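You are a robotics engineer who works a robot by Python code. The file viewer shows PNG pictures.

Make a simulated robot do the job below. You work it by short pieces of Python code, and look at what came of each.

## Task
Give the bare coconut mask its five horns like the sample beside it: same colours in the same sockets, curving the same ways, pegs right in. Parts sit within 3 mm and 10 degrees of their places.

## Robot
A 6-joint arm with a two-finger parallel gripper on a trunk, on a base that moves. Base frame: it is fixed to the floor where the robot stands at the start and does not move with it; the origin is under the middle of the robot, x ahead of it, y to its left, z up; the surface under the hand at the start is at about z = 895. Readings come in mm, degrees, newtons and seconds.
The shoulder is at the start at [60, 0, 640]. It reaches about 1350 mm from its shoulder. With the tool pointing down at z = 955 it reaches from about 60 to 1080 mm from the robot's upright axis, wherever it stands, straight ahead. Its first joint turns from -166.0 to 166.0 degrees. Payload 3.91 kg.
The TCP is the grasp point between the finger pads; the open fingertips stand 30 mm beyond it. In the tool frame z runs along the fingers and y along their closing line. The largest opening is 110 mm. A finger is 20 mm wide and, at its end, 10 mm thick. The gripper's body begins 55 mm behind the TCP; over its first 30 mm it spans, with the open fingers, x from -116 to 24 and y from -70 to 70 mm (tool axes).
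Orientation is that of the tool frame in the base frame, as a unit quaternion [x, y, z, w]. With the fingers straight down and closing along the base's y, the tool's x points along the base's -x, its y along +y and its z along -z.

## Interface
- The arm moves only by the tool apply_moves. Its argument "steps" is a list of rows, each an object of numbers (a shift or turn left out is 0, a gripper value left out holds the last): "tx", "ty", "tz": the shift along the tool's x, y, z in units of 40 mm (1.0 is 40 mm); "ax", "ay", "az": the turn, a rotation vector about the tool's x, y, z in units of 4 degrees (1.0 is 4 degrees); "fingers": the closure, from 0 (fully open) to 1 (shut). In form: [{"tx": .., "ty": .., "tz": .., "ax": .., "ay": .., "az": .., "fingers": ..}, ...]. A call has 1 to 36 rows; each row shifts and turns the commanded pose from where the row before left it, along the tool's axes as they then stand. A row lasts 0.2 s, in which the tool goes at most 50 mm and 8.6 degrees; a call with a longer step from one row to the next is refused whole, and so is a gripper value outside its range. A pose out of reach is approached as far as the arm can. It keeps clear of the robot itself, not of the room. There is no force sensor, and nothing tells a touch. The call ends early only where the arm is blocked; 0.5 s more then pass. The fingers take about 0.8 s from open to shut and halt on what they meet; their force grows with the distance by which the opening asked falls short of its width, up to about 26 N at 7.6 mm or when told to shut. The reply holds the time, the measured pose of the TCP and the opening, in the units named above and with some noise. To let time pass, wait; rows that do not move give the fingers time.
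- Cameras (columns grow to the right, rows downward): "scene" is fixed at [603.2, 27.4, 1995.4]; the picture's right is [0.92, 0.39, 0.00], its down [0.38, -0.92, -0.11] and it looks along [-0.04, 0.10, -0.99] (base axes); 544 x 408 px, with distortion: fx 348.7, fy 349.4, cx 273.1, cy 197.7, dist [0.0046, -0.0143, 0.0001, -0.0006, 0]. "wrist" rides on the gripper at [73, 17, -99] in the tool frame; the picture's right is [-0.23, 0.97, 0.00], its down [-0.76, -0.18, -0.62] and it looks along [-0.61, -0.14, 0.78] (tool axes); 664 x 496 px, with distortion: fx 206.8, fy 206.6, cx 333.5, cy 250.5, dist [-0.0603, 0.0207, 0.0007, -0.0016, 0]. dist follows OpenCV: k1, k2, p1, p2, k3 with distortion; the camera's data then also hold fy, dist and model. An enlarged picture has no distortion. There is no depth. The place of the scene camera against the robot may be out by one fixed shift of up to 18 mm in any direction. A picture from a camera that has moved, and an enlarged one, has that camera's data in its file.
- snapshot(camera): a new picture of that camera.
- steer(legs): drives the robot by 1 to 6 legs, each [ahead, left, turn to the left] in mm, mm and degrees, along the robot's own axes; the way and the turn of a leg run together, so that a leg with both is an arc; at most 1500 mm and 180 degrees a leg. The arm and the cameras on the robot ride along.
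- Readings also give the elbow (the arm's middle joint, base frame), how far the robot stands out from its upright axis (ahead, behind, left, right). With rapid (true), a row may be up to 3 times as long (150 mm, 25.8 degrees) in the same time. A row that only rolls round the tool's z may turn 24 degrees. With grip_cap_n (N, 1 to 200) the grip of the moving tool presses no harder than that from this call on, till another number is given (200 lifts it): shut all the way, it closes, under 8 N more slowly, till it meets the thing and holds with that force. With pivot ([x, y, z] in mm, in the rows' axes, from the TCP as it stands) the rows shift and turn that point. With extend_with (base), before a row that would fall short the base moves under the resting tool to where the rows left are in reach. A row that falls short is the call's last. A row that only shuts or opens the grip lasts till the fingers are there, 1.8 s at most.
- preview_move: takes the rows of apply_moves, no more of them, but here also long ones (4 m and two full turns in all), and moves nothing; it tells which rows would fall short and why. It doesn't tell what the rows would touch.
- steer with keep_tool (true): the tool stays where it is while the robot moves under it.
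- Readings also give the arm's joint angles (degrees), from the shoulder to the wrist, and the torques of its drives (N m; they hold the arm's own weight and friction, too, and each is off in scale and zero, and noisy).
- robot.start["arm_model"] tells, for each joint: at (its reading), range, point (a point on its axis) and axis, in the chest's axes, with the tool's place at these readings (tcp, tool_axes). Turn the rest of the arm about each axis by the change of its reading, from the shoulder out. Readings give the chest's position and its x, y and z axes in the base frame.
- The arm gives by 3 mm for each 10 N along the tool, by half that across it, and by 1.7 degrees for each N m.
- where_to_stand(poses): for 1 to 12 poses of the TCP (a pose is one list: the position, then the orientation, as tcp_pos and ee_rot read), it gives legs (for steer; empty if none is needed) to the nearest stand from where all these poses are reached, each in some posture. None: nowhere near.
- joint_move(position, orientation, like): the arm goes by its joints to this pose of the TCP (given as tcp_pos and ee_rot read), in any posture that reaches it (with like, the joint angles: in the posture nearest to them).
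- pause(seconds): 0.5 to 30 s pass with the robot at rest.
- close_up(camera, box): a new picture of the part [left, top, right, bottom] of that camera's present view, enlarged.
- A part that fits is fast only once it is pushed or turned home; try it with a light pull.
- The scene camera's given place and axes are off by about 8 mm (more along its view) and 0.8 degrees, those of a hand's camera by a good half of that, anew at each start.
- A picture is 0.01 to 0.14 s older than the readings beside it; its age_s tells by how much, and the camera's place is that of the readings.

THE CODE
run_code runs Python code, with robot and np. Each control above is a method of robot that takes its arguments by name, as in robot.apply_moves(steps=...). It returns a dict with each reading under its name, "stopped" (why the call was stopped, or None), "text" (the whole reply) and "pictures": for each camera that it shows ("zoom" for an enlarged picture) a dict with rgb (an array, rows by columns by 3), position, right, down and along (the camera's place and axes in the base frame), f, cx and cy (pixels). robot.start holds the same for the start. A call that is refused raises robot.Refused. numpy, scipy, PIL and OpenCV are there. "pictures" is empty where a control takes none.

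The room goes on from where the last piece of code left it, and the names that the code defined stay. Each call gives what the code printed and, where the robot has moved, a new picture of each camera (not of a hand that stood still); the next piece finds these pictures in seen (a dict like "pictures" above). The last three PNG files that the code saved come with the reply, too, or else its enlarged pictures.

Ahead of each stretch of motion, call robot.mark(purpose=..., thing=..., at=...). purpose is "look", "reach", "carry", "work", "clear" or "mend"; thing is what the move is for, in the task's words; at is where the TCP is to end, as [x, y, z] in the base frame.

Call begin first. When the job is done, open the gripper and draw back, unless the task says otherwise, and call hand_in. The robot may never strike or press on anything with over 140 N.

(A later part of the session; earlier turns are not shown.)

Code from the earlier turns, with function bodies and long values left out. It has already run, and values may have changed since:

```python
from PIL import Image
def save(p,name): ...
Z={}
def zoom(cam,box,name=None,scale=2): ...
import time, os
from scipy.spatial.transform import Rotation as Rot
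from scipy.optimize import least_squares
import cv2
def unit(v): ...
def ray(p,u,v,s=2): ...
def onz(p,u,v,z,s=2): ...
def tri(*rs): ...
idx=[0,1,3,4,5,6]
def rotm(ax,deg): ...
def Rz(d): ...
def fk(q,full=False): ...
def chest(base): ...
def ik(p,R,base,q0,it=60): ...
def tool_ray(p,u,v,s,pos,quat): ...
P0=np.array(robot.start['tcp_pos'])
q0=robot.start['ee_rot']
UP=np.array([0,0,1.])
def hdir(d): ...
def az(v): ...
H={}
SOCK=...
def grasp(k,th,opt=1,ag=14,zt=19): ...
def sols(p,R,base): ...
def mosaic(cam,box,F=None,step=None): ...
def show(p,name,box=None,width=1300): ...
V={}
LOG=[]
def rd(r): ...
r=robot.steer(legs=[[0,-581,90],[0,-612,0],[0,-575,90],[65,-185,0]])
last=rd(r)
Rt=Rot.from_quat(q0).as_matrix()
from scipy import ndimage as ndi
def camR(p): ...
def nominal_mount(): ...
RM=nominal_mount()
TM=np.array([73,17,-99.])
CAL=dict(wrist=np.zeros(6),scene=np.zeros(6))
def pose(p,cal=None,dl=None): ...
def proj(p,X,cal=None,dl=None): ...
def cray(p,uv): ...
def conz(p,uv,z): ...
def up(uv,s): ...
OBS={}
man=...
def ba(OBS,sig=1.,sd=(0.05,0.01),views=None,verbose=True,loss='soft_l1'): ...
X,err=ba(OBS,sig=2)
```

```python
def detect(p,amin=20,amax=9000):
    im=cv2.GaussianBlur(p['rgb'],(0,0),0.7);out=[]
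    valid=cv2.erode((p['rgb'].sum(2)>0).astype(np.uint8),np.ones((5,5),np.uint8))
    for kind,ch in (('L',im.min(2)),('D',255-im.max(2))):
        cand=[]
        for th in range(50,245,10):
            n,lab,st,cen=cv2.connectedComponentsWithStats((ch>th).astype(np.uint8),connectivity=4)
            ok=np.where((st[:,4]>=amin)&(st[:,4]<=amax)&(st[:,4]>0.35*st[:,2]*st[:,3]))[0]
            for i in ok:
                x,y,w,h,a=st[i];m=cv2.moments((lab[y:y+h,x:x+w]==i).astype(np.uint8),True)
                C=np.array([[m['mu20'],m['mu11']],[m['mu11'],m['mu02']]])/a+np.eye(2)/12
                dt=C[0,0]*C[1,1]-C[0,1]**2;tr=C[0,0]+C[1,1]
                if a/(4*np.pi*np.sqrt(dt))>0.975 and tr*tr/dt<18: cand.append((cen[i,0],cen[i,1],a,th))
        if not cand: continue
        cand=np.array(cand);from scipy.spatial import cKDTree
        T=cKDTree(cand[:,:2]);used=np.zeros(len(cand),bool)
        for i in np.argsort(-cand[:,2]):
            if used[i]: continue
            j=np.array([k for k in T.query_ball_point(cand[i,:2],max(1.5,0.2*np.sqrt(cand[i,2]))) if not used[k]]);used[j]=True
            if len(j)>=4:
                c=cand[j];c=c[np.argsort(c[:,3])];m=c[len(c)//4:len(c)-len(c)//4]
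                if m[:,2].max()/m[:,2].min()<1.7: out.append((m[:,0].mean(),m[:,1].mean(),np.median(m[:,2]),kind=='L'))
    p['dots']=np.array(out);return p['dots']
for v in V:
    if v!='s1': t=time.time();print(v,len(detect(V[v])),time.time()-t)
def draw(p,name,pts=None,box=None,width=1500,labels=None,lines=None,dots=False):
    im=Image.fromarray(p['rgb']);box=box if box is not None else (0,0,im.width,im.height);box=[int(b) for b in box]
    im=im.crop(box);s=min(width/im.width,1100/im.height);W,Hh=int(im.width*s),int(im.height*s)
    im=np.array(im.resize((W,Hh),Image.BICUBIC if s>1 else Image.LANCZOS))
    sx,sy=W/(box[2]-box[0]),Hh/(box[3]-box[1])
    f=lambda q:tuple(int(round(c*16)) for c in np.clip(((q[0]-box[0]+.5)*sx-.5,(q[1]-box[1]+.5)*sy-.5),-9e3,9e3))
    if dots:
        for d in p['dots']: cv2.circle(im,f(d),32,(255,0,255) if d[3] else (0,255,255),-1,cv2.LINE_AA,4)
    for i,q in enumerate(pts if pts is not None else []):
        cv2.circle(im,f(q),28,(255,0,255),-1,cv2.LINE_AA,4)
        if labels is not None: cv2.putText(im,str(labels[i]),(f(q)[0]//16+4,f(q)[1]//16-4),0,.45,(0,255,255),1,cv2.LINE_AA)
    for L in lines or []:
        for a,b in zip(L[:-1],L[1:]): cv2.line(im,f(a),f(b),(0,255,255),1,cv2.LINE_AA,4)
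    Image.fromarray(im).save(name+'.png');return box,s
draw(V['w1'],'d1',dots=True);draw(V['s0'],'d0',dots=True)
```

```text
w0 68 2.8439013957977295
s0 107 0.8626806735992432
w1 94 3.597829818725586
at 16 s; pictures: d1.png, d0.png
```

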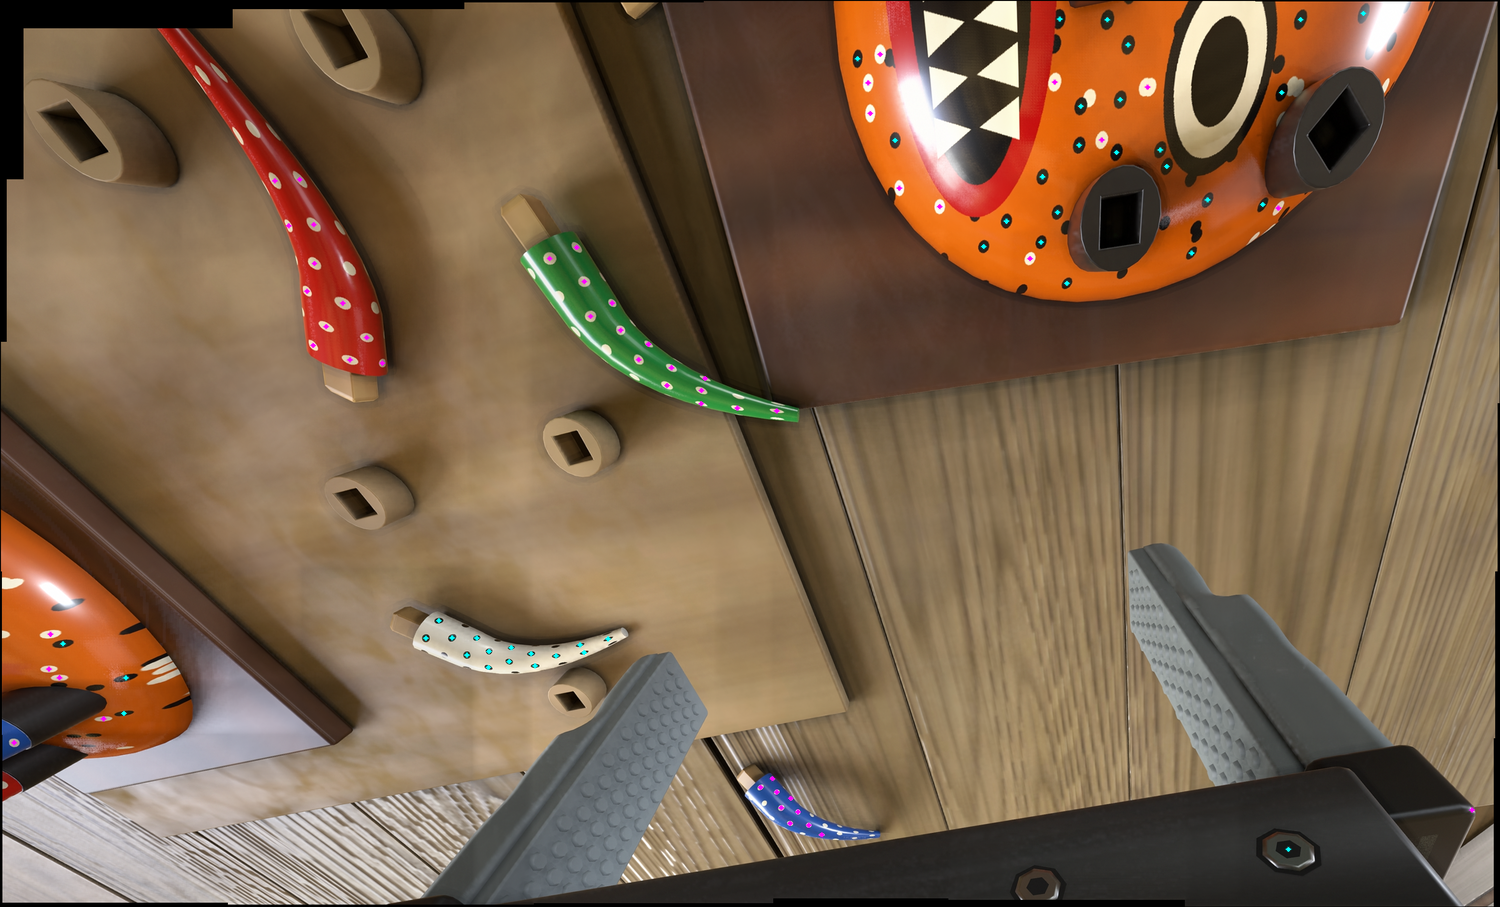

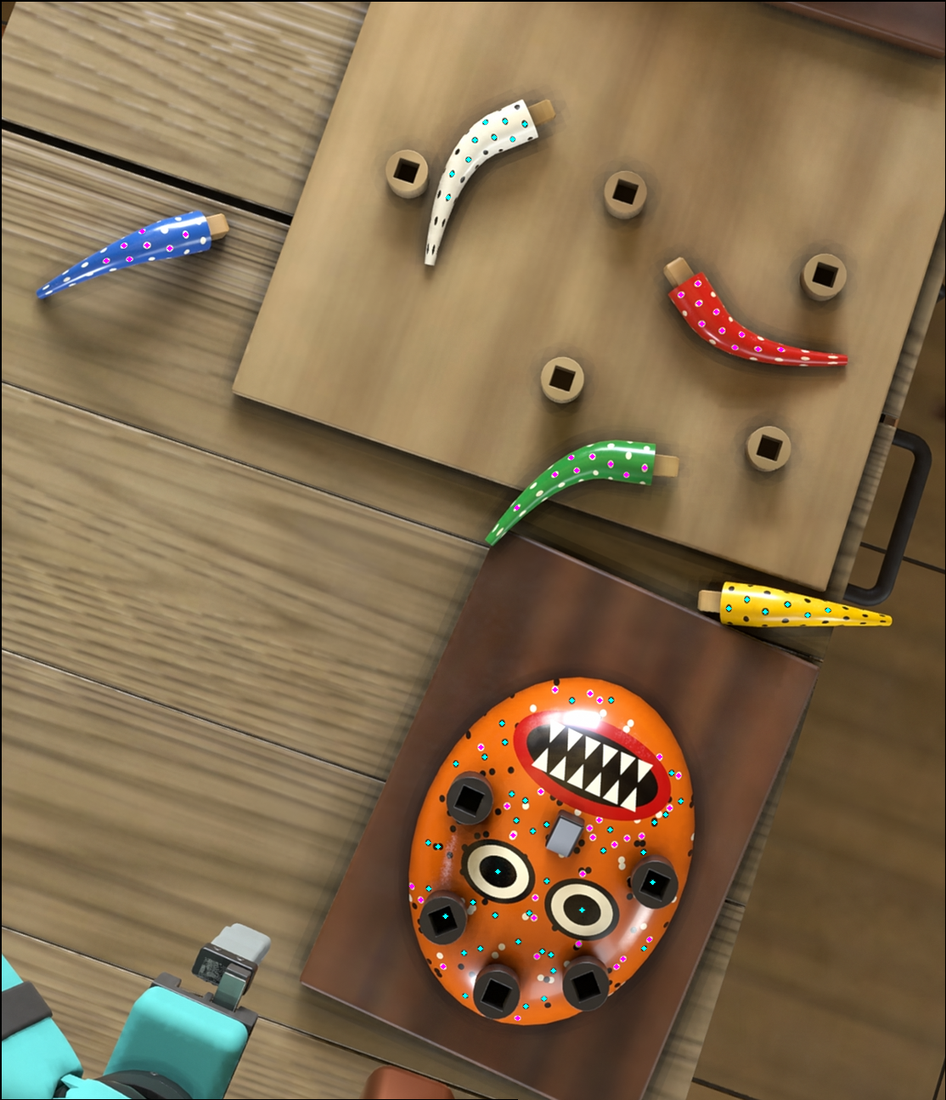

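```python
def rays(p,uv):
    o,R=pose(p);d=np.c_[(uv[:,0]-p['cx'])/p['f'],(uv[:,1]-p['cy'])/p['f'],np.ones(len(uv))]@R.T
    return o,d/np.linalg.norm(d,axis=1)[:,None]
def pairmatch(a,b,plaus,tol):
    A,B=V[a]['dots'],V[b]['dots'];o1,d1=rays(V[a],A);o2,d2=rays(V[b],B)
    c=d1@d2.T;w=o2-o1;e=(d1@w)[:,None];f=(d2@w)[None,:]
    t1=(e-c*f)/(1-c*c);t2=(c*e-f)/(1-c*c)
    X1=o1+t1[...,None]*d1[:,None];X2=o2+t2[...,None]*d2[None];gap=np.linalg.norm(X1-X2,axis=2);Xm=(X1+X2)/2
    ok=(gap<tol)&(A[:,3][:,None]==B[:,3][None])&(t1>0)&(t2>0)
    I,Jx=np.where(ok);m=plaus(Xm[I,Jx]);I,Jx=I[m],Jx[m]
    return [(i,j,Xm[i,j],gap[i,j]) for i,j in zip(I,Jx) if (I==i).sum()==1 and (Jx==j).sum()==1]
ELL=np.array([670,-101,912,70,88,52,-1.])
def elld(Xs,E=None):
    E=ELL if E is None else E
    Y=(Xs-E[:3])@Rz(E[6]);q=np.linalg.norm(Y/E[3:6],axis=1);g=np.linalg.norm(Y/E[3:6]**2,axis=1)/q
    return (q-1)/g
ms=[pairmatch(a,b,lambda X:(np.abs(elld(X))<9)&(X[:,2]>910),1.0) for a,b in(('s0','w0'),('s0','w1'))]
Xs=np.array([m[2] for mm in ms for m in mm]);print(len(Xs))
f=least_squares(lambda e:elld(Xs,e),ELL,loss='cauchy',f_scale=.7);ELL=f.x;print(ELL,f.fun)
```

```text
26
[ 671.27 -104.22  922.68   78.48   87.96   42.7    -2.94] [  1.14   5.72   1.35  -0.    -0.05   0.16   0.64   2.33   1.63  -0.2   -0.41  -3.93  -0.     0.01   0.02   0.82   0.56  -1.04  -0.49 -11.61 -10.37  -0.17
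  -1.36  -0.43   0.04  -0.2 ]
at 16 s; pictures: none, as the robot has not moved
```

```python
del OBS['bc']
X,err=ba(OBS,sig=1)
ELL=np.array([670,-101,912,70,88,52,-1.])
for a,b in(('s0','w0'),('s0','w1'),('w0','w1')):
    mm=pairmatch(a,b,lambda X:(np.abs(elld(X))<9)&(X[:,2]>910),0.7)
    print(a,b)
    for i,j,x,g in mm: print('  ',i,j,x,round(g,2),elld(x[None]))
```

```text
wrist [12.88  1.63  2.15 -0.37  0.46  0.38] +- [2.38 5.39 6.   0.16 0.3  0.37]  in tool [ 67.53  28.95 -98.33]
scene [ 11.06 -10.11  -1.5    0.35  -0.15  -0.09] +- [ 9.35  9.35 16.36  0.48  0.51  0.48]
  s0 10 med 1.11 max 2.18 None
  w0 5 med 0.55 max 1.74 [ 0.  0.  0.  0. -0.  0.]
  w1 8 med 0.35 max 1.66 [-0. -0. -0. -0.  0. -0.]
s0 w0
   1 28 [636.71 -27.77 934.24] 0.6 [3.87]
   4 19 [609.5  -73.74 946.51] 0.66 [8.43]
   62 49 [ 653.82 -178.32  943.93] 0.24 [6.6]
   86 62 [647.92 -29.01 944.29] 0.57 [5.19]
s0 w1
   3 1 [650.88 -82.19 959.51] 0.25 [-1.19]
   7 3 [636.12 -97.17 959.06] 0.64 [1.5]
   66 56 [ 644.03 -102.08  962.35] 0.6 [1.97]
   68 54 [ 654.92 -103.62  963.92] 0.56 [1.15]
   69 58 [636.08 -90.28 956.5 ] 0.49 [-0.48]
   75 57 [644.58 -90.27 959.48] 0.43 [-0.51]
   86 68 [648.09 -29.33 938.7 ] 0.69 [1.02]
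   88 67 [669.37 -20.53 934.44] 0.66 [0.86]
   91 55 [660.79 -97.36 963.34] 0.5 [-0.16]
w0 w1
   21 8 [628.14 -42.1  944.95] 0.1 [6.67]
   26 1 [649.38 -80.81 969.24] 0.0 [8.71]
   28 9 [635.91 -28.09 935.1 ] 0.2 [4.51]
   47 74 [614.82 -56.9  943.52] 0.09 [7.53]
   62 68 [647.04 -29.42 945.23] 0.17 [5.88]
at 16 s; pictures: none, as the robot has not moved
```

```python
def extend(OBS,X,v,tolpx,keys=None,pol=None):
    D=V[v]['dots'];n=0
    for k in (keys or X):
        if k not in POL or v in OBS[k]: continue
        o,R=pose(V[v])
        if ((X[k]-o)@R)[2]<20: continue
        q=proj(V[v],X[k])[0];d=np.linalg.norm(D[:,:2]-q,axis=1)+1e3*(D[:,3]!=POL[k]);j=d.argmin()
        if d[j]<tolpx and not any(v in o_ and np.allclose(o_[v],D[j,:2]) for o_ in OBS.values()): OBS[k][v]=D[j,:2].copy();n+=1
    return n
POL={};cnt=[0]
def addpairs(a,b,plaus,tol,pre='m'):
    n=0
    for i,j,x,g in pairmatch(a,b,plaus,tol):
        ua,ub=V[a]['dots'][i,:2],V[b]['dots'][j,:2]
        if any((a in o and np.allclose(o[a],ua)) or (b in o and np.allclose(o[b],ub)) for o in OBS.values()): continue
        k=pre+str(cnt[0]);cnt[0]+=1;OBS[k]={a:ua.copy(),b:ub.copy()};POL[k]=V[a]['dots'][i,3];n+=1
    return n
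def prune(err,th):
    for (k,v),e in err.items():
        if e>th and k in POL and k in OBS: del OBS[k]
addpairs('w0','w1',lambda X:(np.abs(elld(X))<9)&(X[:,2]>910),0.5)
addpairs('s0','w1',lambda X:(np.abs(elld(X))<4)&(X[:,2]>910),1.5)
X,err=ba(OBS,sig=1,verbose=False)
print([extend(OBS,X,v,7) for v in('s0','w0','w1')])
X,err=ba(OBS,sig=1)
for k in X: print(k,X[k],{v:round(err[k,v],1) for v in OBS[k]})
```

```text
[4, 0, 0]
wrist [12.88  1.95  2.23 -0.34  0.52  0.33] +- [2.36 5.38 5.99 0.14 0.3  0.37]  in tool [ 67.23  28.88 -98.46]
scene [16.2  -7.83 -1.24  0.49 -0.46  0.04] +- [ 8.49  8.84 16.28  0.45  0.46  0.48]
  s0 24 med 0.43 max 3.07 None
  w0 10 med 0.37 max 1.23 [ 0.  0. -0.  0. -0.  0.]
  w1 23 med 0.09 max 1.70 [-0. -0.  0. -0. -0. -0.]
S1 [432.72 223.43 930.44] {'s0': 1.2, 'w1': 0.5}
S2 [559.69 264.54 928.56] {'s0': 0.1, 'w1': 0.0}
S3 [691.56 263.35 928.03] {'s0': 2.2, 'w1': 0.3}
S4 [568.41 143.21 928.11] {'s0': 0.6, 'w1': 1.2, 'w0': 0.4}
S5 [698.88 153.22 927.98] {'s0': 0.7, 'w1': 1.7, 'w0': 1.2}
A [614.3  -98.98 981.08] {'s0': 0.7, 'w1': 0.5, 'w0': 0.7}
B [ 626.25 -163.72  981.27] {'s0': 3.1, 'w1': 0.2}
C [ 668.11 -189.78  980.  ] {'s0': 1.9, 'w0': 0.6}
D [ 712.   -166.56  980.16] {'s0': 0.7, 'w0': 0.4}
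tc [385.05  59.66 912.04] {'s0': 0.9, 'w1': 0.5}
m0 [627.94 -42.07 945.3 ] {'w0': 0.0, 'w1': 0.0}
m1 [649.25 -80.74 969.56] {'w0': 0.4, 'w1': 0.1, 's0': 0.8}
m2 [635.69 -28.03 935.39] {'w0': 0.3, 'w1': 0.2, 's0': 0.5}
m3 [614.66 -56.88 943.88] {'w0': 0.0, 'w1': 0.0, 's0': 0.2}
m4 [646.83 -29.34 945.49] {'w0': 0.3, 'w1': 0.2, 's0': 0.7}
m5 [ 644.57 -109.22  967.98] {'s0': 0.0, 'w1': 0.0}
m6 [655.53 -21.8  937.45] {'s0': 0.3, 'w1': 0.1}
m7 [635.24 -96.14 965.11] {'s0': 0.0, 'w1': 0.0}
m8 [662.   -22.93 940.89] {'s0': 0.4, 'w1': 0.1}
m9 [ 643.13 -101.14  967.4 ] {'s0': 0.0, 'w1': 0.0}
m10 [ 653.93 -102.74  968.54] {'s0': 0.0, 'w1': 0.0}
m11 [635.11 -89.06 964.32] {'s0': 0.1, 'w1': 0.0}
m12 [643.53 -89.2  966.3 ] {'s0': 0.0, 'w1': 0.0}
m13 [668.24 -20.5  938.32] {'s0': 0.3, 'w1': 0.1}
m14 [659.69 -96.53 968.22] {'s0': 0.1, 'w1': 0.0}
at 16 s; pictures: none, as the robot has not moved
```

```python
def refit_ell():
    global ELL
    Xs=np.array([X[k] for k in X if k.startswith('m')])
    E0=np.array([670,-101,914,70,88,55,-1.])
    f=least_squares(lambda e:np.r_[elld(Xs,e)/.3,(e-E0)/[3,3,4,3,3,5,1]],ELL,loss='cauchy');ELL=f.x;print('ell',ELL,np.abs(elld(Xs)).round(1))
for it in range(3):
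    refit_ell()
    for a,b in(('s0','w0'),('s0','w1'),('w0','w1')): addpairs(a,b,lambda X:(np.abs(elld(X))<3)&(X[:,2]>912),0.5)
    X,err=ba(OBS,verbose=False);[extend(OBS,X,v,3) for v in('s0','w0','w1')]
    X,err=ba(OBS,verbose=False);prune(err,2)
X,err=ba(OBS)
for k in('white','red','green','blue','yellow'):
    B=H[k]['B']+[0,14,6]
    print(k)
    for a,b in(('s0','w0'),('s0','w1'),('w0','w1')):
        for i,j,x,g in pairmatch(a,b,lambda X:(np.linalg.norm((X-B-H[k]['a']*35)[:,:2],axis=1)<65)&(X[:,2]>905)&(X[:,2]<942),0.5): print('  ',a,b,i,j,x,round(g,2))
```

```text
ell [ 663.94 -101.45  917.1    71.29   88.35   52.38   -1.12] [0.1 2.7 1.  0.  0.7 0.7 0.8 0.2 0.1 0.2 0.4 0.1 0.4 0.2 1.1]
ell [ 667.89 -103.11  922.51   74.75   87.19   47.01   -1.06] [0.1 2.5 0.  0.5 0.9 0.5 0.3 0.1 0.1 0.2 0.5 0.1 0.4 0.2 1.3 0.2 0.  0.  2. ]
ell [ 667.89 -103.11  922.51   74.75   87.19   47.01   -1.06] [0.1 2.5 0.  0.5 0.9 0.5 0.3 0.1 0.1 0.2 0.5 0.1 0.4 0.2 1.3 0.2 0.  0.  2. ]
wrist [12.72  1.79  2.29 -0.33  0.52  0.32] +- [2.35 5.37 5.99 0.14 0.3  0.37]  in tool [ 67.36  28.74 -98.32]
scene [15.28 -6.01 -2.32  0.6  -0.39  0.03] +- [ 8.01  7.53 16.18  0.35  0.42  0.48]
  s0 28 med 0.29 max 3.06 None
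  w0 13 med 0.29 max 1.20 [ 0.  0. -0.  0. -0.  0.]
  w1 26 med 0.08 max 1.65 [-0. -0.  0. -0.  0. -0.]
white
   s0 w1 83 79 [487.59 278.91 932.96] 0.16
   s0 w1 87 81 [473.44 264.24 931.91] 0.17
   s0 w1 94 84 [463.87 246.14 928.16] 0.13
   s0 w1 98 86 [463.1  258.4  930.74] 0.05
   s0 w1 101 88 [457.75 234.43 926.11] 0.11
   s0 w1 103 80 [483.95 268.17 928.96] 0.18
   s0 w1 104 87 [460.94 220.53 922.97] 0.11
red
   s0 w0 24 10 [646.95 207.89 929.13] 0.02
   s0 w0 47 23 [671.4  206.57 924.73] 0.04
   s0 w0 50 9 [658.13 202.   925.12] 0.02
   s0 w1 10 16 [627.52 217.45 932.26] 0.29
   s0 w1 24 13 [646.82 207.86 929.42] 0.22
   s0 w1 29 25 [622.44 228.43 931.92] 0.33
   s0 w1 32 29 [639.27 216.93 930.67] 0.31
   s0 w1 36 7 [633.9  207.06 929.11] 0.34
   s0 w1 38 33 [658.78 210.75 926.56] 0.22
   s0 w1 46 15 [615.6  218.39 930.48] 0.28
   s0 w1 47 11 [671.28 206.59 924.71] 0.27
   s0 w1 50 12 [658.   202.02 925.09] 0.23
   w0 w1 0 7 [633.91 207.33 928.59] 0.4
   w0 w1 9 12 [657.91 201.71 925.41] 0.2
   w0 w1 10 13 [646.83 207.91 929.22] 0.29
   w0 w1 23 11 [671.16 206.31 924.99] 0.19
green
   s0 w0 6 6 [635.19 113.08 932.6 ] 0.05
   s0 w0 23 4 [615.61 107.39 931.42] 0.11
   s0 w0 39 11 [626.83 105.14 928.82] 0.2
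   s0 w1 6 10 [635.1  113.14 932.08] 0.14
   s0 w1 8 28 [587.1   88.95 926.85] 0.13
   s0 w1 23 17 [615.49 107.44 931.2 ] 0.14
   s0 w1 28 35 [573.65  61.89 923.86] 0.04
   s0 w1 39 20 [626.69 105.21 928.52] 0.11
   s0 w1 52 24 [598.2   96.18 928.35] 0.16
   w0 w1 4 17 [615.47 107.12 931.72] 0.16
   w0 w1 6 10 [634.97 112.66 933.  ] 0.05
   w0 w1 7 24 [598.22  95.96 928.65] 0.21
   w0 w1 11 20 [626.68 104.84 929.14] 0.21
   w0 w1 12 31 [582.97  74.84 925.51] 0.23
   w0 w1 14 34 [609.33  98.98 927.56] 0.28
   w0 w1 15 32 [593.15  84.58 925.2 ] 0.21
   w0 w1 17 27 [637.45 104.4  924.51] 0.13
   w0 w1 18 36 [618.66  99.63 923.74] 0.21
   w0 w1 29 41 [586.91  72.85 921.25] 0.27
   w0 w1 33 38 [602.85  91.64 922.78] 0.25
blue
   s0 w1 2 42 [305.08 121.26 933.12] 0.07
   s0 w1 37 48 [297.85 109.58 930.06] 0.03
   s0 w1 40 43 [317.11 125.25 927.89] 0.09
   s0 w1 51 49 [285.05 103.2  929.41] 0.08
yellow
   s0 w0 60 53 [733.78  62.11 927.08] 0.17
   s0 w0 76 50 [713.55  55.65 922.09] 0.06
   s0 w0 84 65 [744.51  71.21 926.42] 0.01
   s0 w0 90 66 [758.18  70.14 923.3 ] 0.08
   s0 w0 92 57 [721.36  64.62 924.55] 0.03
at 16 s; pictures: none, as the robot has not moved
```

```python
al=RM[:,2]; print(al)
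c13,s13=73/np.hypot(73,17),17/np.hypot(73,17)
alz=al[2];alh=np.sqrt(1-alz**2)
RM=np.c_[[-s13,c13,0],[-c13*alz,-s13*alz,-alh],[-c13*alh,-s13*alh,alz]]
def toolpose(p):
    R=camR(p)@RM.T;return np.array(p['position'])-R@TM,R
BASE=(1100.0,-213.5,185.15)
def qnow(): return np.array(last['joint angles'])[idx]
# ---- hand as points (tool frame)
def boxpts(x,y,z,d=7):
    g=[np.linspace(a,b,max(2,int(np.ceil(abs(b-a)/d))+1)) for a,b in(x,y,z)]
    P=np.array(np.meshgrid(*g,indexing='ij')).reshape(3,-1).T
    m=np.zeros(len(P),bool)
    for i,(a,b) in enumerate((x,y,z)): m|=np.isclose(P[:,i],a)|np.isclose(P[:,i],b)
    return P[m]
HANDP=dict(rail=boxpts((-24,24),(-63,63),(-125,-55)),copper=boxpts((-116,-74),(-38,38),(-175,-55),9),cam=boxpts((50,90),(5,48),(-120,-82),9))
def fingerpts(gap):
    g=gap/2;P=np.vstack([boxpts((-10,10),(g,g+10),(5,30),4),boxpts((-11,11),(g,g+15),(-55,5),5)])
    return np.vstack([P,P*[1,-1,1]])
# horn centreline in horn frame (x: curve, y: across, z: axis) with radii
HC=np.array([[0,0,0,12.4],[0,0,8,12.3],[0,0,16,12.1],[0,0,25,11.8],[1.5,0,36,11],[5,0,47,9.8],[11,0,58,8.4],[19,0,68,7],[29,0,77,5.7],[38,0,83,4.5],[48,0,88,3.5],[57,0,92,2.6]])
HCd=np.array([np.interp(np.linspace(0,len(HC)-1,34),np.arange(len(HC)),HC[:,i]) for i in range(4)]).T
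HP={}   # horn poses: (origin, R)
def hornsph(o,R): return np.c_[HCd[:,:3]@R.T+o,HCd[:,3]]
ZT,ZTRAY,ZB,ZS=895,908,912,980.5
def dbox(P,c,ang,hx,hy,z0,z1):
    Y=(P-[c[0],c[1],(z0+z1)/2])@Rz(ang);q=np.abs(Y)-[hx,hy,(z1-z0)/2]
    return np.linalg.norm(q.clip(0),axis=1)+np.minimum(q.max(1),0)
def dcyl(P,c,r,z1):
    q=np.c_[np.linalg.norm(P[:,:2]-np.array(c)[:2],axis=1)-r,P[:,2]-z1];return np.linalg.norm(q.clip(0),axis=1)+np.minimum(q.max(1),0)
SK={}
def envd(P,skip=()):
    d={'table':dbox(P,(455,320),4,305,765,780,ZT),'tray':dbox(P,(552,361),4,190,288,ZT,ZTRAY),'board':dbox(P,(671,-100),-1,105,146,ZT,ZB),
       'mask':elld(P),'nose':dcyl(P,(669,-103),11,985),'sample':dbox(P,(555,512),4,146,106,ZT,995),'samplehorns':dbox(P,(490,515),4,95,125,ZT,1090)}
    for k in('S1','S2','S3','S4','S5'): d[k]=dcyl(P,STAND[k],13,STAND[k][2])
    for k,(c,a) in SK.items(): d['sock_'+k]=dcyl(P,c,13.5,c[2])
    for k,(o,R) in HP.items():
        S_=hornsph(o,R);d[k]=(np.linalg.norm(P[:,None]-S_[None,:,:3],axis=2)-S_[:,3]).min(1)
    return {k:v for k,v in d.items() if k not in skip}
def clear(p,R,gap,q=None,held=None,skip=()):
    out={}
    parts={k:(v@R.T+p,0) for k,v in HANDP.items()};parts['finger']=(fingerpts(gap)@R.T+p,0)
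    parts['wrist']=(np.array([p-R[:,2]*t for t in(150,175,205)]),np.array([45,60,68]))
    if q is not None:
        c,Rb=chest(BASE);pp,RR,pts,axs,_=fk(q,True);pts=pts@Rb.T+c;axs=axs@Rb.T
        parts['fore']=(np.array([pts[4]-axs[3]*t for t in np.linspace(0,520,14)]),58)
        parts['upper']=(np.array([pts[1]+(pts[2]-pts[1])*t for t in np.linspace(0,1,20)]),62)
    if held is not None:
        S_=hornsph(p+R@held[0],R@held[1]);S_=np.vstack([S_,np.r_[p+R@(held[0]-held[1][:,2]*8),7]]);parts['held']=(S_[:,:3],S_[:,3])
    for n,(P,r_) in parts.items():
        for k,v in envd(P,skip).items(): out[n,k]=float((v-r_).min())
    return out
def worst(cs,n=6):
    m={}
    for i,c in enumerate(cs):
        for k,v in c.items():
            if k not in m or v<m[k][0]: m[k]=(round(v,1),i)
    return sorted(m.items(),key=lambda kv:kv[1])[:n]
def bez(C,t):
    C=[np.array(c,float) for c in C]
    while len(C)>1: C=[a+(b-a)*t for a,b in zip(C[:-1],C[1:])]
    return C[0]
def sstep(t,a=0,b=1):
    t=np.clip((t-a)/(b-a),0,1);return t*t*(3-2*t)
def retime(fn,vmax=44,wmax=7.6,ramp=3,nmin=2):
    ts=np.linspace(0,1,241);Ps=[fn(t) for t in ts]
    c=np.r_[0,np.cumsum([max(np.linalg.norm(b[0]-a[0])/vmax,np.degrees(Rot.from_matrix(a[1].T@b[1]).magnitude())/wmax,1e-9) for a,b in zip(Ps[:-1],Ps[1:])])]
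    n=nmin
    while True:
        w=np.minimum(1,np.minimum(np.arange(n)+.6,np.arange(n)[::-1]+.4)/ramp)
        if w.sum()>=c[-1]: break
        n+=1
    return [fn(np.interp(s,c,ts)) for s in np.cumsum(w)/w.sum()*c[-1]]
def transfer(A,B,ctrl,qa,qb=None,ta=0.,tb=1.,**kw):
    qa,ok=ik(*A,BASE,qa)
    if qb is None: qb=sols(*B,BASE)[0]
    qb,ok=ik(*B,BASE,qb);Rb=Rz(BASE[2])
    return retime(lambda t:(bez([A[0]]+ctrl+[B[0]],t),Rb@fk(qa+(qb-qa)*sstep(t,ta,tb))[1]),**kw)
def line(A,B,**kw):
    rv=Rot.from_matrix(A[1].T@B[1]).as_rotvec()
    return retime(lambda t:(A[0]+(B[0]-A[0])*t,A[1]@Rot.from_rotvec(rv*t).as_matrix()),**kw)
def torows(A,path,gaps=None):
    rows=[];p,R=A
    for i,(p2,R2) in enumerate(path):
        t=R.T@(p2-p)/40;a=np.degrees(Rot.from_matrix(R.T@R2).as_rotvec())/4
        row=dict(zip(('tx','ty','tz','ax','ay','az'),[round(float(x),5) for x in np.r_[t,a]]))
        if gaps is not None and gaps[i] is not None: row['fingers']=round(float(np.clip(1-gaps[i]/110,0,1)),4)
        rows.append(row);p,R=p2,R2
    return rows
def check(path,gaps,held=None,skip=(),q=None,n=7):
    q=qnow() if q is None else q;cs=[];qs=[]
    for i,(p,R) in enumerate(path):
        q,ok=ik(p,R,BASE,q);qs.append(q.copy());assert ok
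        cs.append(clear(p,R,gaps[i] if hasattr(gaps,'__len__') else gaps,q,held,skip))
    qs=np.array(qs);print(len(path),'rows; joints min',qs.min(0).round(0),'max',qs.max(0).round(0),'maxstep',np.abs(np.diff(qs,axis=0)).max().round(1) if len(qs)>1 else 0);print(worst(cs,n));return q
STAND={k:X[k] for k in('S1','S2','S3','S4','S5')}
Eb=conz(V['s0'],up((654,884),0.85008),ZS)
for k,n in dict(yellow='A',white='B',red='C',blue='D').items(): SK[k]=(np.r_[X[n][:2],ZS],SOCK[k][1])
SK['green']=(Eb,SOCK['green'][1])
def zconz(name,uv,z):
    p=Z[name];p['cam']='scene';return conz(p,up(uv,2),z)
for k,(pic,b,pg,tp,z,zt_) in dict(white=('w1',(444,216),(494,194),(206,562),920.3,911),red=('r1',(447,305),(416,254),(830,485),920.3,911),green=('gy1',(456.5,189),(515,194),(68,373),920.3,920),yellow=('gy1',(620,517),(563,511),(1017,558),910,880),blue=('blue1',(545,361),(595,348),(155,513),908,897)).items():
    B=zconz(pic,b,z);Pg=zconz(pic,pg,z-(5 if k in('yellow','blue') else 0));T=zconz(pic,tp,zt_)
    a=unit(B-Pg);c=unit((T-B)-a*(a@(T-B)));HP[k]=(B,np.c_[c,np.cross(a,c),a]);print(k,B,a,c,az(a),(T-B)@HP[k][1])
def pickpose(k,th,ag=14,zt=19,hp=None):
    o,Rh=hp or HP[k];ah=hdir(az(Rh[:,2]))
    zz=-(UP*np.cos(np.radians(th))+ah*np.sin(np.radians(th)));xx=-ah*np.cos(np.radians(th))+UP*np.sin(np.radians(th))
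    return o+Rh[:,2]*ag-zz*zt,np.c_[xx,np.cross(zz,xx),zz]
cur=toolpose(V['w1']);print(cur[0])
G=pickpose('white',30);print(G[0],worst([clear(*G,46)]))
Hv=(G[0]-G[1][:,2]*75,G[1])
path=transfer(cur,Hv,[Hv[0]-G[1][:,2]*90],qnow(),tb=.95);gaps=np.interp(np.linspace(0,1,len(path)),[0,.2,.8],[110,110,46])
check(path,gaps);rows=torows(cur,path,gaps);print(robot.preview_move(steps=rows)['text'])
```

```text
[-0.61 -0.14  0.78]
white [488.26 286.48 920.3 ] [-0.68 -0.73  0.  ] [ 0.72 -0.67 -0.16] -133.10089083138485 [57.55  0.   93.85]
red [615.66 227.37 920.3 ] [ 0.8 -0.6  0. ] [ 0.59  0.79 -0.15] -36.72426441189113 [63.14 -0.   90.26]
green [639.57 117.86 920.3 ] [-0.95 -0.31  0.  ] [ 0.31 -0.95 -0.01] -162.1998693458399 [55.13  0.   94.9 ]
yellow [710.23  57.14 910.  ] [0.9  0.27 0.33] [ 0.32  0.09 -0.94] 16.93577927699943 [63.77 -0.   91.23]
blue [327.72 145.53 908.  ] [-0.68 -0.63  0.36] [-0.26 -0.25 -0.93] -137.2059588164967 [ 50.55   0.   100.29]
[ 540.55  -18.1  1130.18]
[472.2  269.32 936.75] [(('finger', 'tray'), (-2.2, 0)), (('finger', 'white'), (10.7, 0)), (('finger', 'table'), (10.8, 0)), (('copper', 'tray'), (18.4, 0)), (('copper', 'S1'), (25.6, 0)), (('copper', 'table'), (31.4, 0))]
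12 rows; joints min [ 28.  -4.  76. -29.  91. -76.] max [ 35.  17.  88.  -0.  96. -28.] maxstep 6.7
[(('finger', 'white'), (44.8, 11)), (('finger', 'S1'), (46.9, 11)), (('finger', 'tray'), (62.7, 11)), (('copper', 'blue'), (74.0, 11)), (('finger', 'table'), (75.7, 11)), (('copper', 'tray'), (83.3, 11)), (('finger', 'S2'), (84.0, 11))]
every row is in reach
at 16 s; pictures: scene, wrist
```

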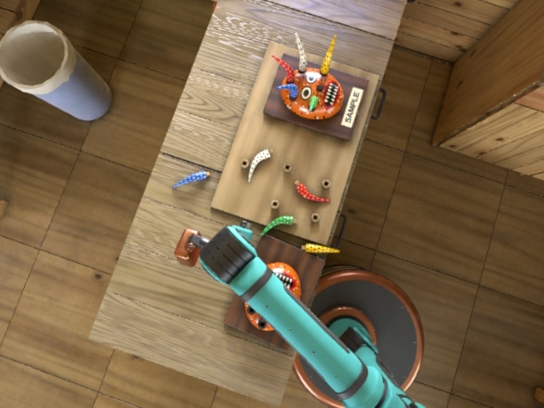

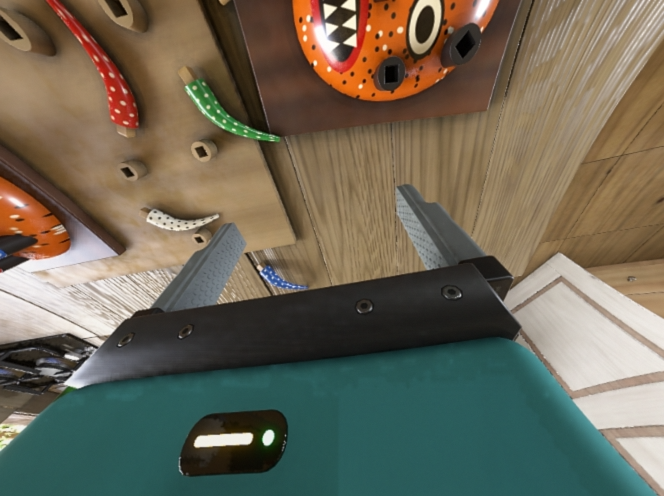

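```python
def go(rows,**kw):
    global last,cur
    r=robot.apply_moves(steps=rows,**kw);last=rd(r)
    p=robot.snapshot(camera='wrist')['pictures']['wrist'];cur=toolpose(p);last['cur']=cur;last['raw']=p
    return r
def perr(A,B): return (A[0]-B[0]).round(2),np.degrees(Rot.from_matrix(A[1]@B[1].T).as_rotvec()).round(2)
robot.mark(purpose='reach',thing='white horn',at=G[0].round(1).tolist())
go(rows);CMD=Hv;print(perr(cur,Hv))
```

```text
time_s: 20.0
tcp_pos: [444.8, 240.9, 1003.9]
ee_rot: [0.887, 0.385, 0.235, -0.104]
finger_gap: 46.6
joint angles: [35.4, 16.6, 0.0, 79.2, -28.9, 90.8, -75.8]
joint torques: [-0.45, -42.36, 0.61, -22.59, -0.66, 0.45, -0.03]
elbow: [856.2, -112.8, 1196.8]
joints allow a turn about the tool's z of: [240.0, -90.0]
robot x, y, heading: [1100.7, -215.5, -174.8]
stands out: [754.0, 305.0, 305.0, 552.0]
chest position: [1037.6, -220.1, 640.0]
chest axes: [[-0.9959, -0.0899, -0.0037], [0.0899, -0.9959, 0.002], [-0.0038, 0.0017, 1.0]]
(array([-0.14, -0.44,  1.81]), array([-0.06,  0.41,  0.17]))
at 20 s; pictures: scene, wrist
```

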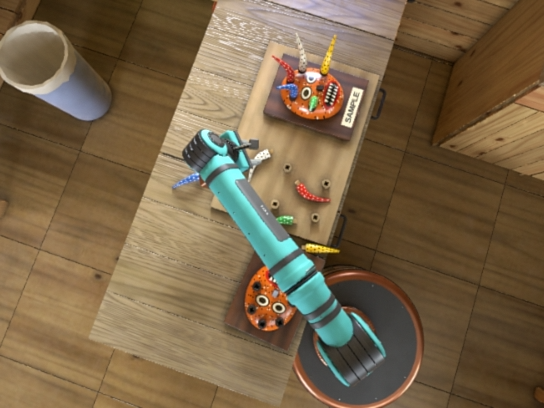

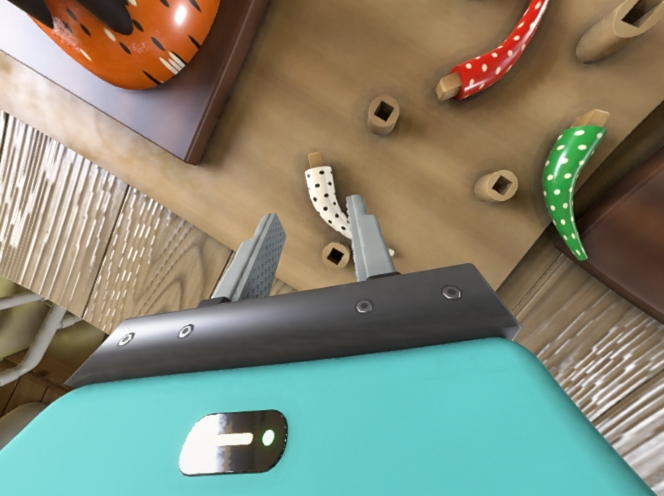

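```python
def capture(name,box):
    V[name]=mosaic('wrist',box);V[name]['read']=last;detect(V[name],amax=20000);return V[name]
p=capture('w2',[215,0,640,300]);print(draw(p,'w2',dots=True,pts=proj(p,np.array(list(STAND.values())))),p['rgb'].shape)
p=zoom('scene',[175,115,275,200],'cam1')
```

```text
([0, 0, 2585, 1834], 0.5802707930367504) (1834, 2585, 3)
at 20 s; pictures: w2.png, cam1.png
```

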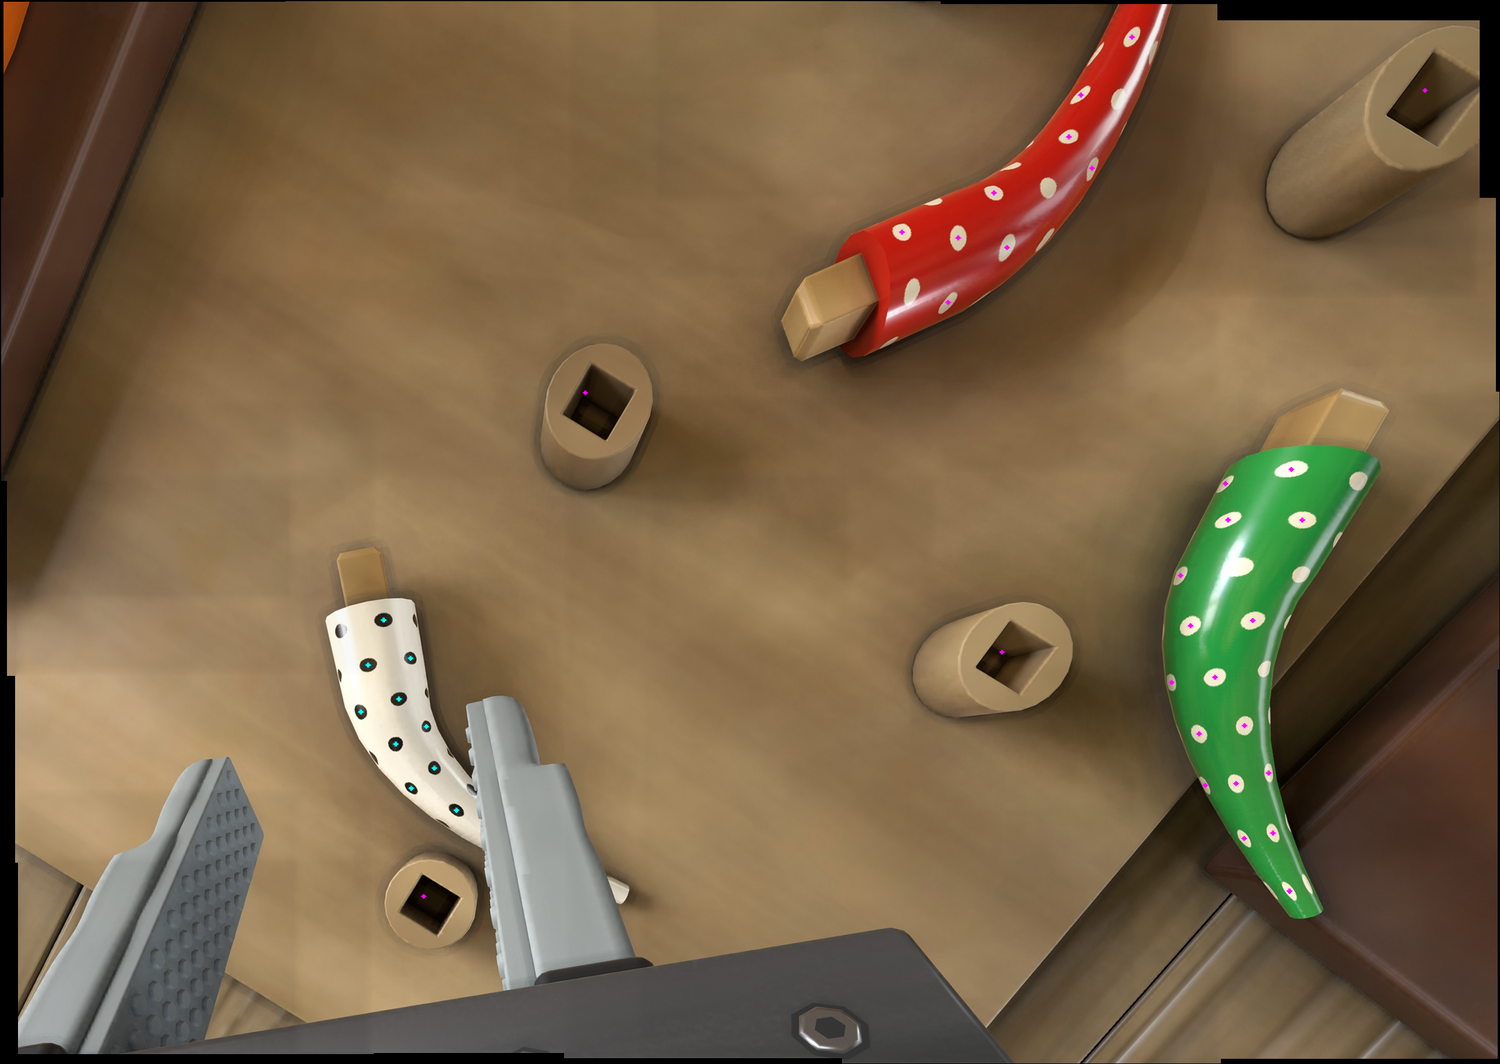

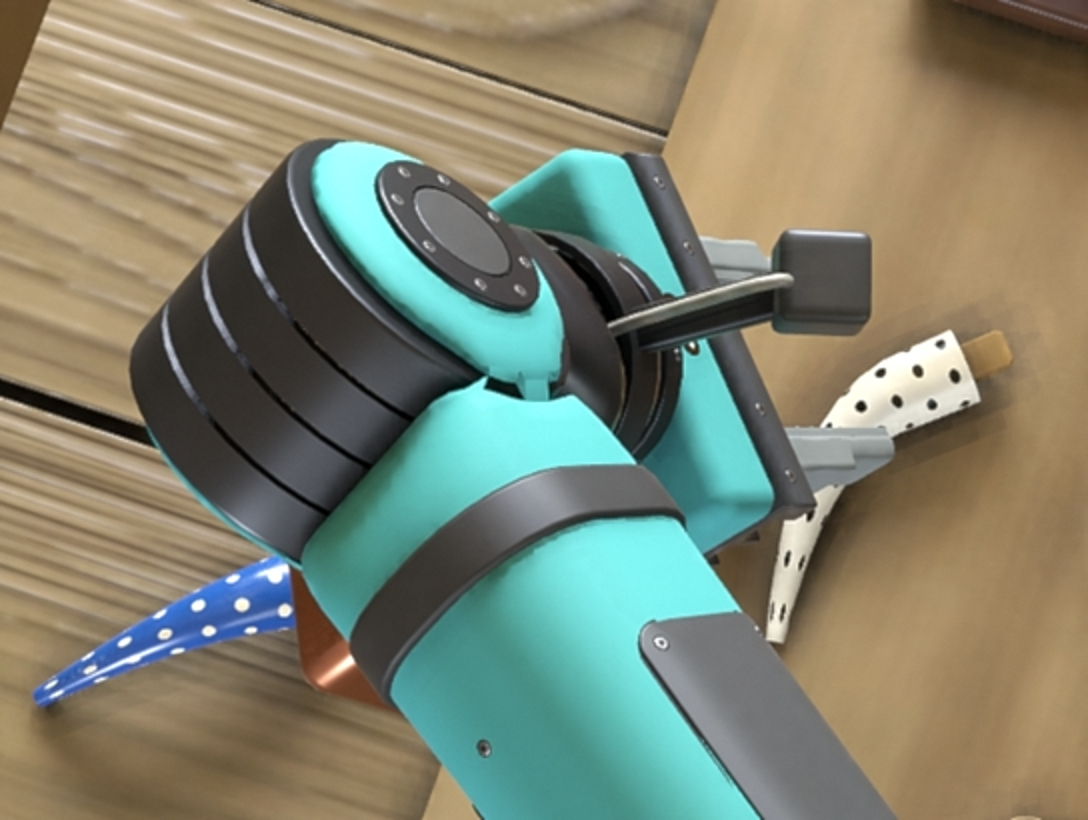

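```python
for k,uv in dict(S1=(430,904),S2=(599,402),S4=(1015,657),S5=(1436,98)).items(): OBS[k]['w2']=up(uv,0.58027)
for k in('white','red','green','blue','yellow'):
    o,Rh=HP[k];S_=hornsph(o,Rh)
    pl=lambda X:np.abs((np.linalg.norm(X[:,None]-S_[None,:,:3],axis=2)-S_[:,3]).min(1))<4
    for a,b in(('s0','w1'),('s0','w0'),('w0','w1')): addpairs(a,b,pl,0.5,pre='h'+k[0])
X,err=ba(OBS,verbose=False);print([extend(OBS,X,v,3) for v in('s0','w0','w1')])
X,err=ba(OBS)
print(extend(OBS,X,'w2',14,keys=[k for k in X if k[0]=='h']))
X,err=ba(OBS)
print({k:round(e,1) for k,e in err.items() if e>1.5})
for k in STAND: print(k,X[k])
```

```text
[0, 3, 0]
wrist [13.38  0.42  6.62 -0.06  0.5   0.43] +- [0.3  1.05 0.96 0.09 0.09 0.1 ]  in tool [ 65.63  29.02 -94.09]
scene [14.48 -3.32  8.26  0.62 -0.39  0.12] +- [6.02 5.82 1.1  0.31 0.32 0.15]
  s0 58 med 0.15 max 2.85 None
  w0 28 med 0.14 max 1.02 [ 0.  0. -0. -0. -0.  0.]
  w1 60 med 0.08 max 5.03 [-0. -0.  0. -0.  0.  0.]
  w2 4 med 0.51 max 1.18 [-0.  0.  0.  0. -0. -0.]
14
wrist [13.03  0.32  7.52  0.05  0.52  0.44] +- [0.28 0.68 0.77 0.09 0.07 0.06]  in tool [ 65.23  28.57 -93.32]
scene [ 9.5  -5.21  8.1   0.53 -0.11  0.05] +- [5.23 5.48 0.72 0.29 0.28 0.1 ]
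  s0 58 med 0.21 max 2.86 None
  w0 28 med 0.21 max 2.89 [ 0.    0.   -0.01 -0.   -0.   -0.  ]
  w1 60 med 0.18 max 5.53 [ 0.   -0.    0.01 -0.    0.    0.01]
  w2 18 med 0.38 max 1.65 [-0.    0.    0.    0.    0.   -0.01]
{('S1', 's0'): 1.5, ('S2', 's0'): 1.8, ('S3', 's0'): 2.6, ('S4', 'w1'): 5.5, ('S4', 'w0'): 1.7, ('S4', 'w2'): 1.6, ('S5', 'w0'): 2.9, ('B', 's0'): 2.9, ('C', 's0'): 2.4}
S1 [433.15 222.57 924.13]
S2 [560.45 261.76 924.77]
S3 [691.57 261.48 923.91]
S4 [568.97 142.29 924.68]
S5 [698.68 151.89 924.23]
at 20 s; pictures: none, as the robot has not moved
```

```python
def gray(p):
    if '_g' not in p: p['_g']=cv2.GaussianBlur(p['rgb'].astype(np.float32),(0,0),0.8)
    return p['_g']
def samp(p,uv):
    g=gray(p);sh=uv.shape[:-1];u=uv.reshape(-1,2)
    return np.stack([ndi.map_coordinates(g[...,c],[u[:,1],u[:,0]],order=1,mode='nearest') for c in range(3)],-1).reshape(*sh,3)
def edgeline(p,a,b,rng,n=15,t0=.15,t1=.85,sign=0):
    # best straight edge near segment a-b; returns the points found on it
    d=unit(b-a);nr=np.array([-d[1],d[0]]);ts=np.linspace(t0,t1,n);ss=np.arange(-rng-1,rng+1.01,.25)
    P=a+ts[:,None]*(b-a);I=samp(p,P[:,None]+ss[None,:,None]*nr)
    D=I[:,4:]-I[:,:-4];s2=ss[2:-2]
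    Gm=np.linalg.norm(D,axis=2) if sign==0 else (sign*D.sum(2)).clip(0)
    best=(-1,)
    for i0 in range(0,len(s2),2):
        for i1 in range(max(0,i0-16),min(len(s2),i0+17),2):
            ii=np.linspace(i0,i1,n).round().astype(int);sc=np.sqrt(Gm[np.arange(n),ii]).sum()
            if sc>best[0]: best=(sc,ii)
    out=[]
    for k,i in enumerate(best[1]):
        lo,hi=max(0,i-5),min(len(s2),i+6);j=lo+Gm[k,lo:hi].argmax();lo,hi=max(0,j-6),min(len(s2),j+7)
        w=(Gm[k,lo:hi]-.5*Gm[k,j]).clip(0)+1e-9;out.append((w*s2[lo:hi]).sum()/w.sum())
    out=np.array(out);c=np.polyfit(ts,out,1)
    for _ in range(3):
        e=out-np.polyval(c,ts);c=np.polyfit(ts,out,1,w=1/np.sqrt(1+(e/.3)**2))
    return a+nr*np.polyval(c,0),b+nr*np.polyval(c,1),float(np.median(np.abs(e)))
def inter(l1,l2):
    h=lambda l:np.cross(np.r_[l[0],1],np.r_[l[1],1]);x=np.cross(h(l1),h(l2));return x[:2]/x[2]
def sq(c,yaw,w=12.7): return np.array([c+Rz(yaw)@np.array([sx,sy,0])*w/2 for sx,sy in((1,1),(-1,1),(-1,-1),(1,-1))])
def holecorners(p,c,yaw,rng=5,w=12.7):
    q=proj(p,sq(c,yaw,w))
    for r_ in(rng,2):
        L=[edgeline(p,q[i],q[(i+1)%4],r_,sign=-1 if False else 0) for i in range(4)]
        q=np.array([inter(L[i-1],L[i]) for i in range(4)])
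    return q,max(l[2] for l in L)
HOLES={k:(X[k],4) for k in STAND}
for k,n in dict(yellow='A',white='B',red='C',blue='D').items(): HOLES[n]=(X[n],SOCK[k][1])
HOLES['E']=(conz(V['s0'],up((654,884),0.85008),X['A'][2]),-.9)
vis={k:list(OBS[k]) for k in HOLES if k!='E'};vis['E']=['s0']
def sheet(items,name,size=260,cols=6):
    ims=[]
    for p,lines,lab in items:
        allp=np.vstack(lines);c=(allp.min(0)+allp.max(0))/2;h=np.ptp(allp,axis=0).max()*.75;s=size/(2*h)
        M=np.array([[s,0,size/2-s*c[0]],[0,s,size/2-s*c[1]]]);im=cv2.warpAffine(p['rgb'],M,(size,size),flags=cv2.INTER_CUBIC)
        im=(255*(im/255.)**.7).astype(np.uint8)
        for L in lines:
            for q in L: cv2.circle(im,tuple(((q*s+M[:,2])*16).round().astype(int).tolist()),24,(255,0,255),-1,cv2.LINE_AA,4)
        cv2.putText(im,lab,(3,14),0,.5,(0,255,255),1,cv2.LINE_AA);ims.append(im)
    while len(ims)%cols: ims.append(ims[0]*0)
    Image.fromarray(np.vstack([np.hstack(ims[i:i+cols]) for i in range(0,len(ims),cols)])).save(name+'.png')
items=[];HCN={}
for k,(c,yaw) in HOLES.items():
    for v in vis[k]:
        q,e=holecorners(V[v],c,yaw,rng=6 if v!='s0' else 4);HCN[k,v]=q;items.append((V[v],[q],'%s %s %.2f'%(k,v,e)))
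sheet(items,'holes',size=240,cols=6)
```

```text
at 20 s; pictures: holes.png
```

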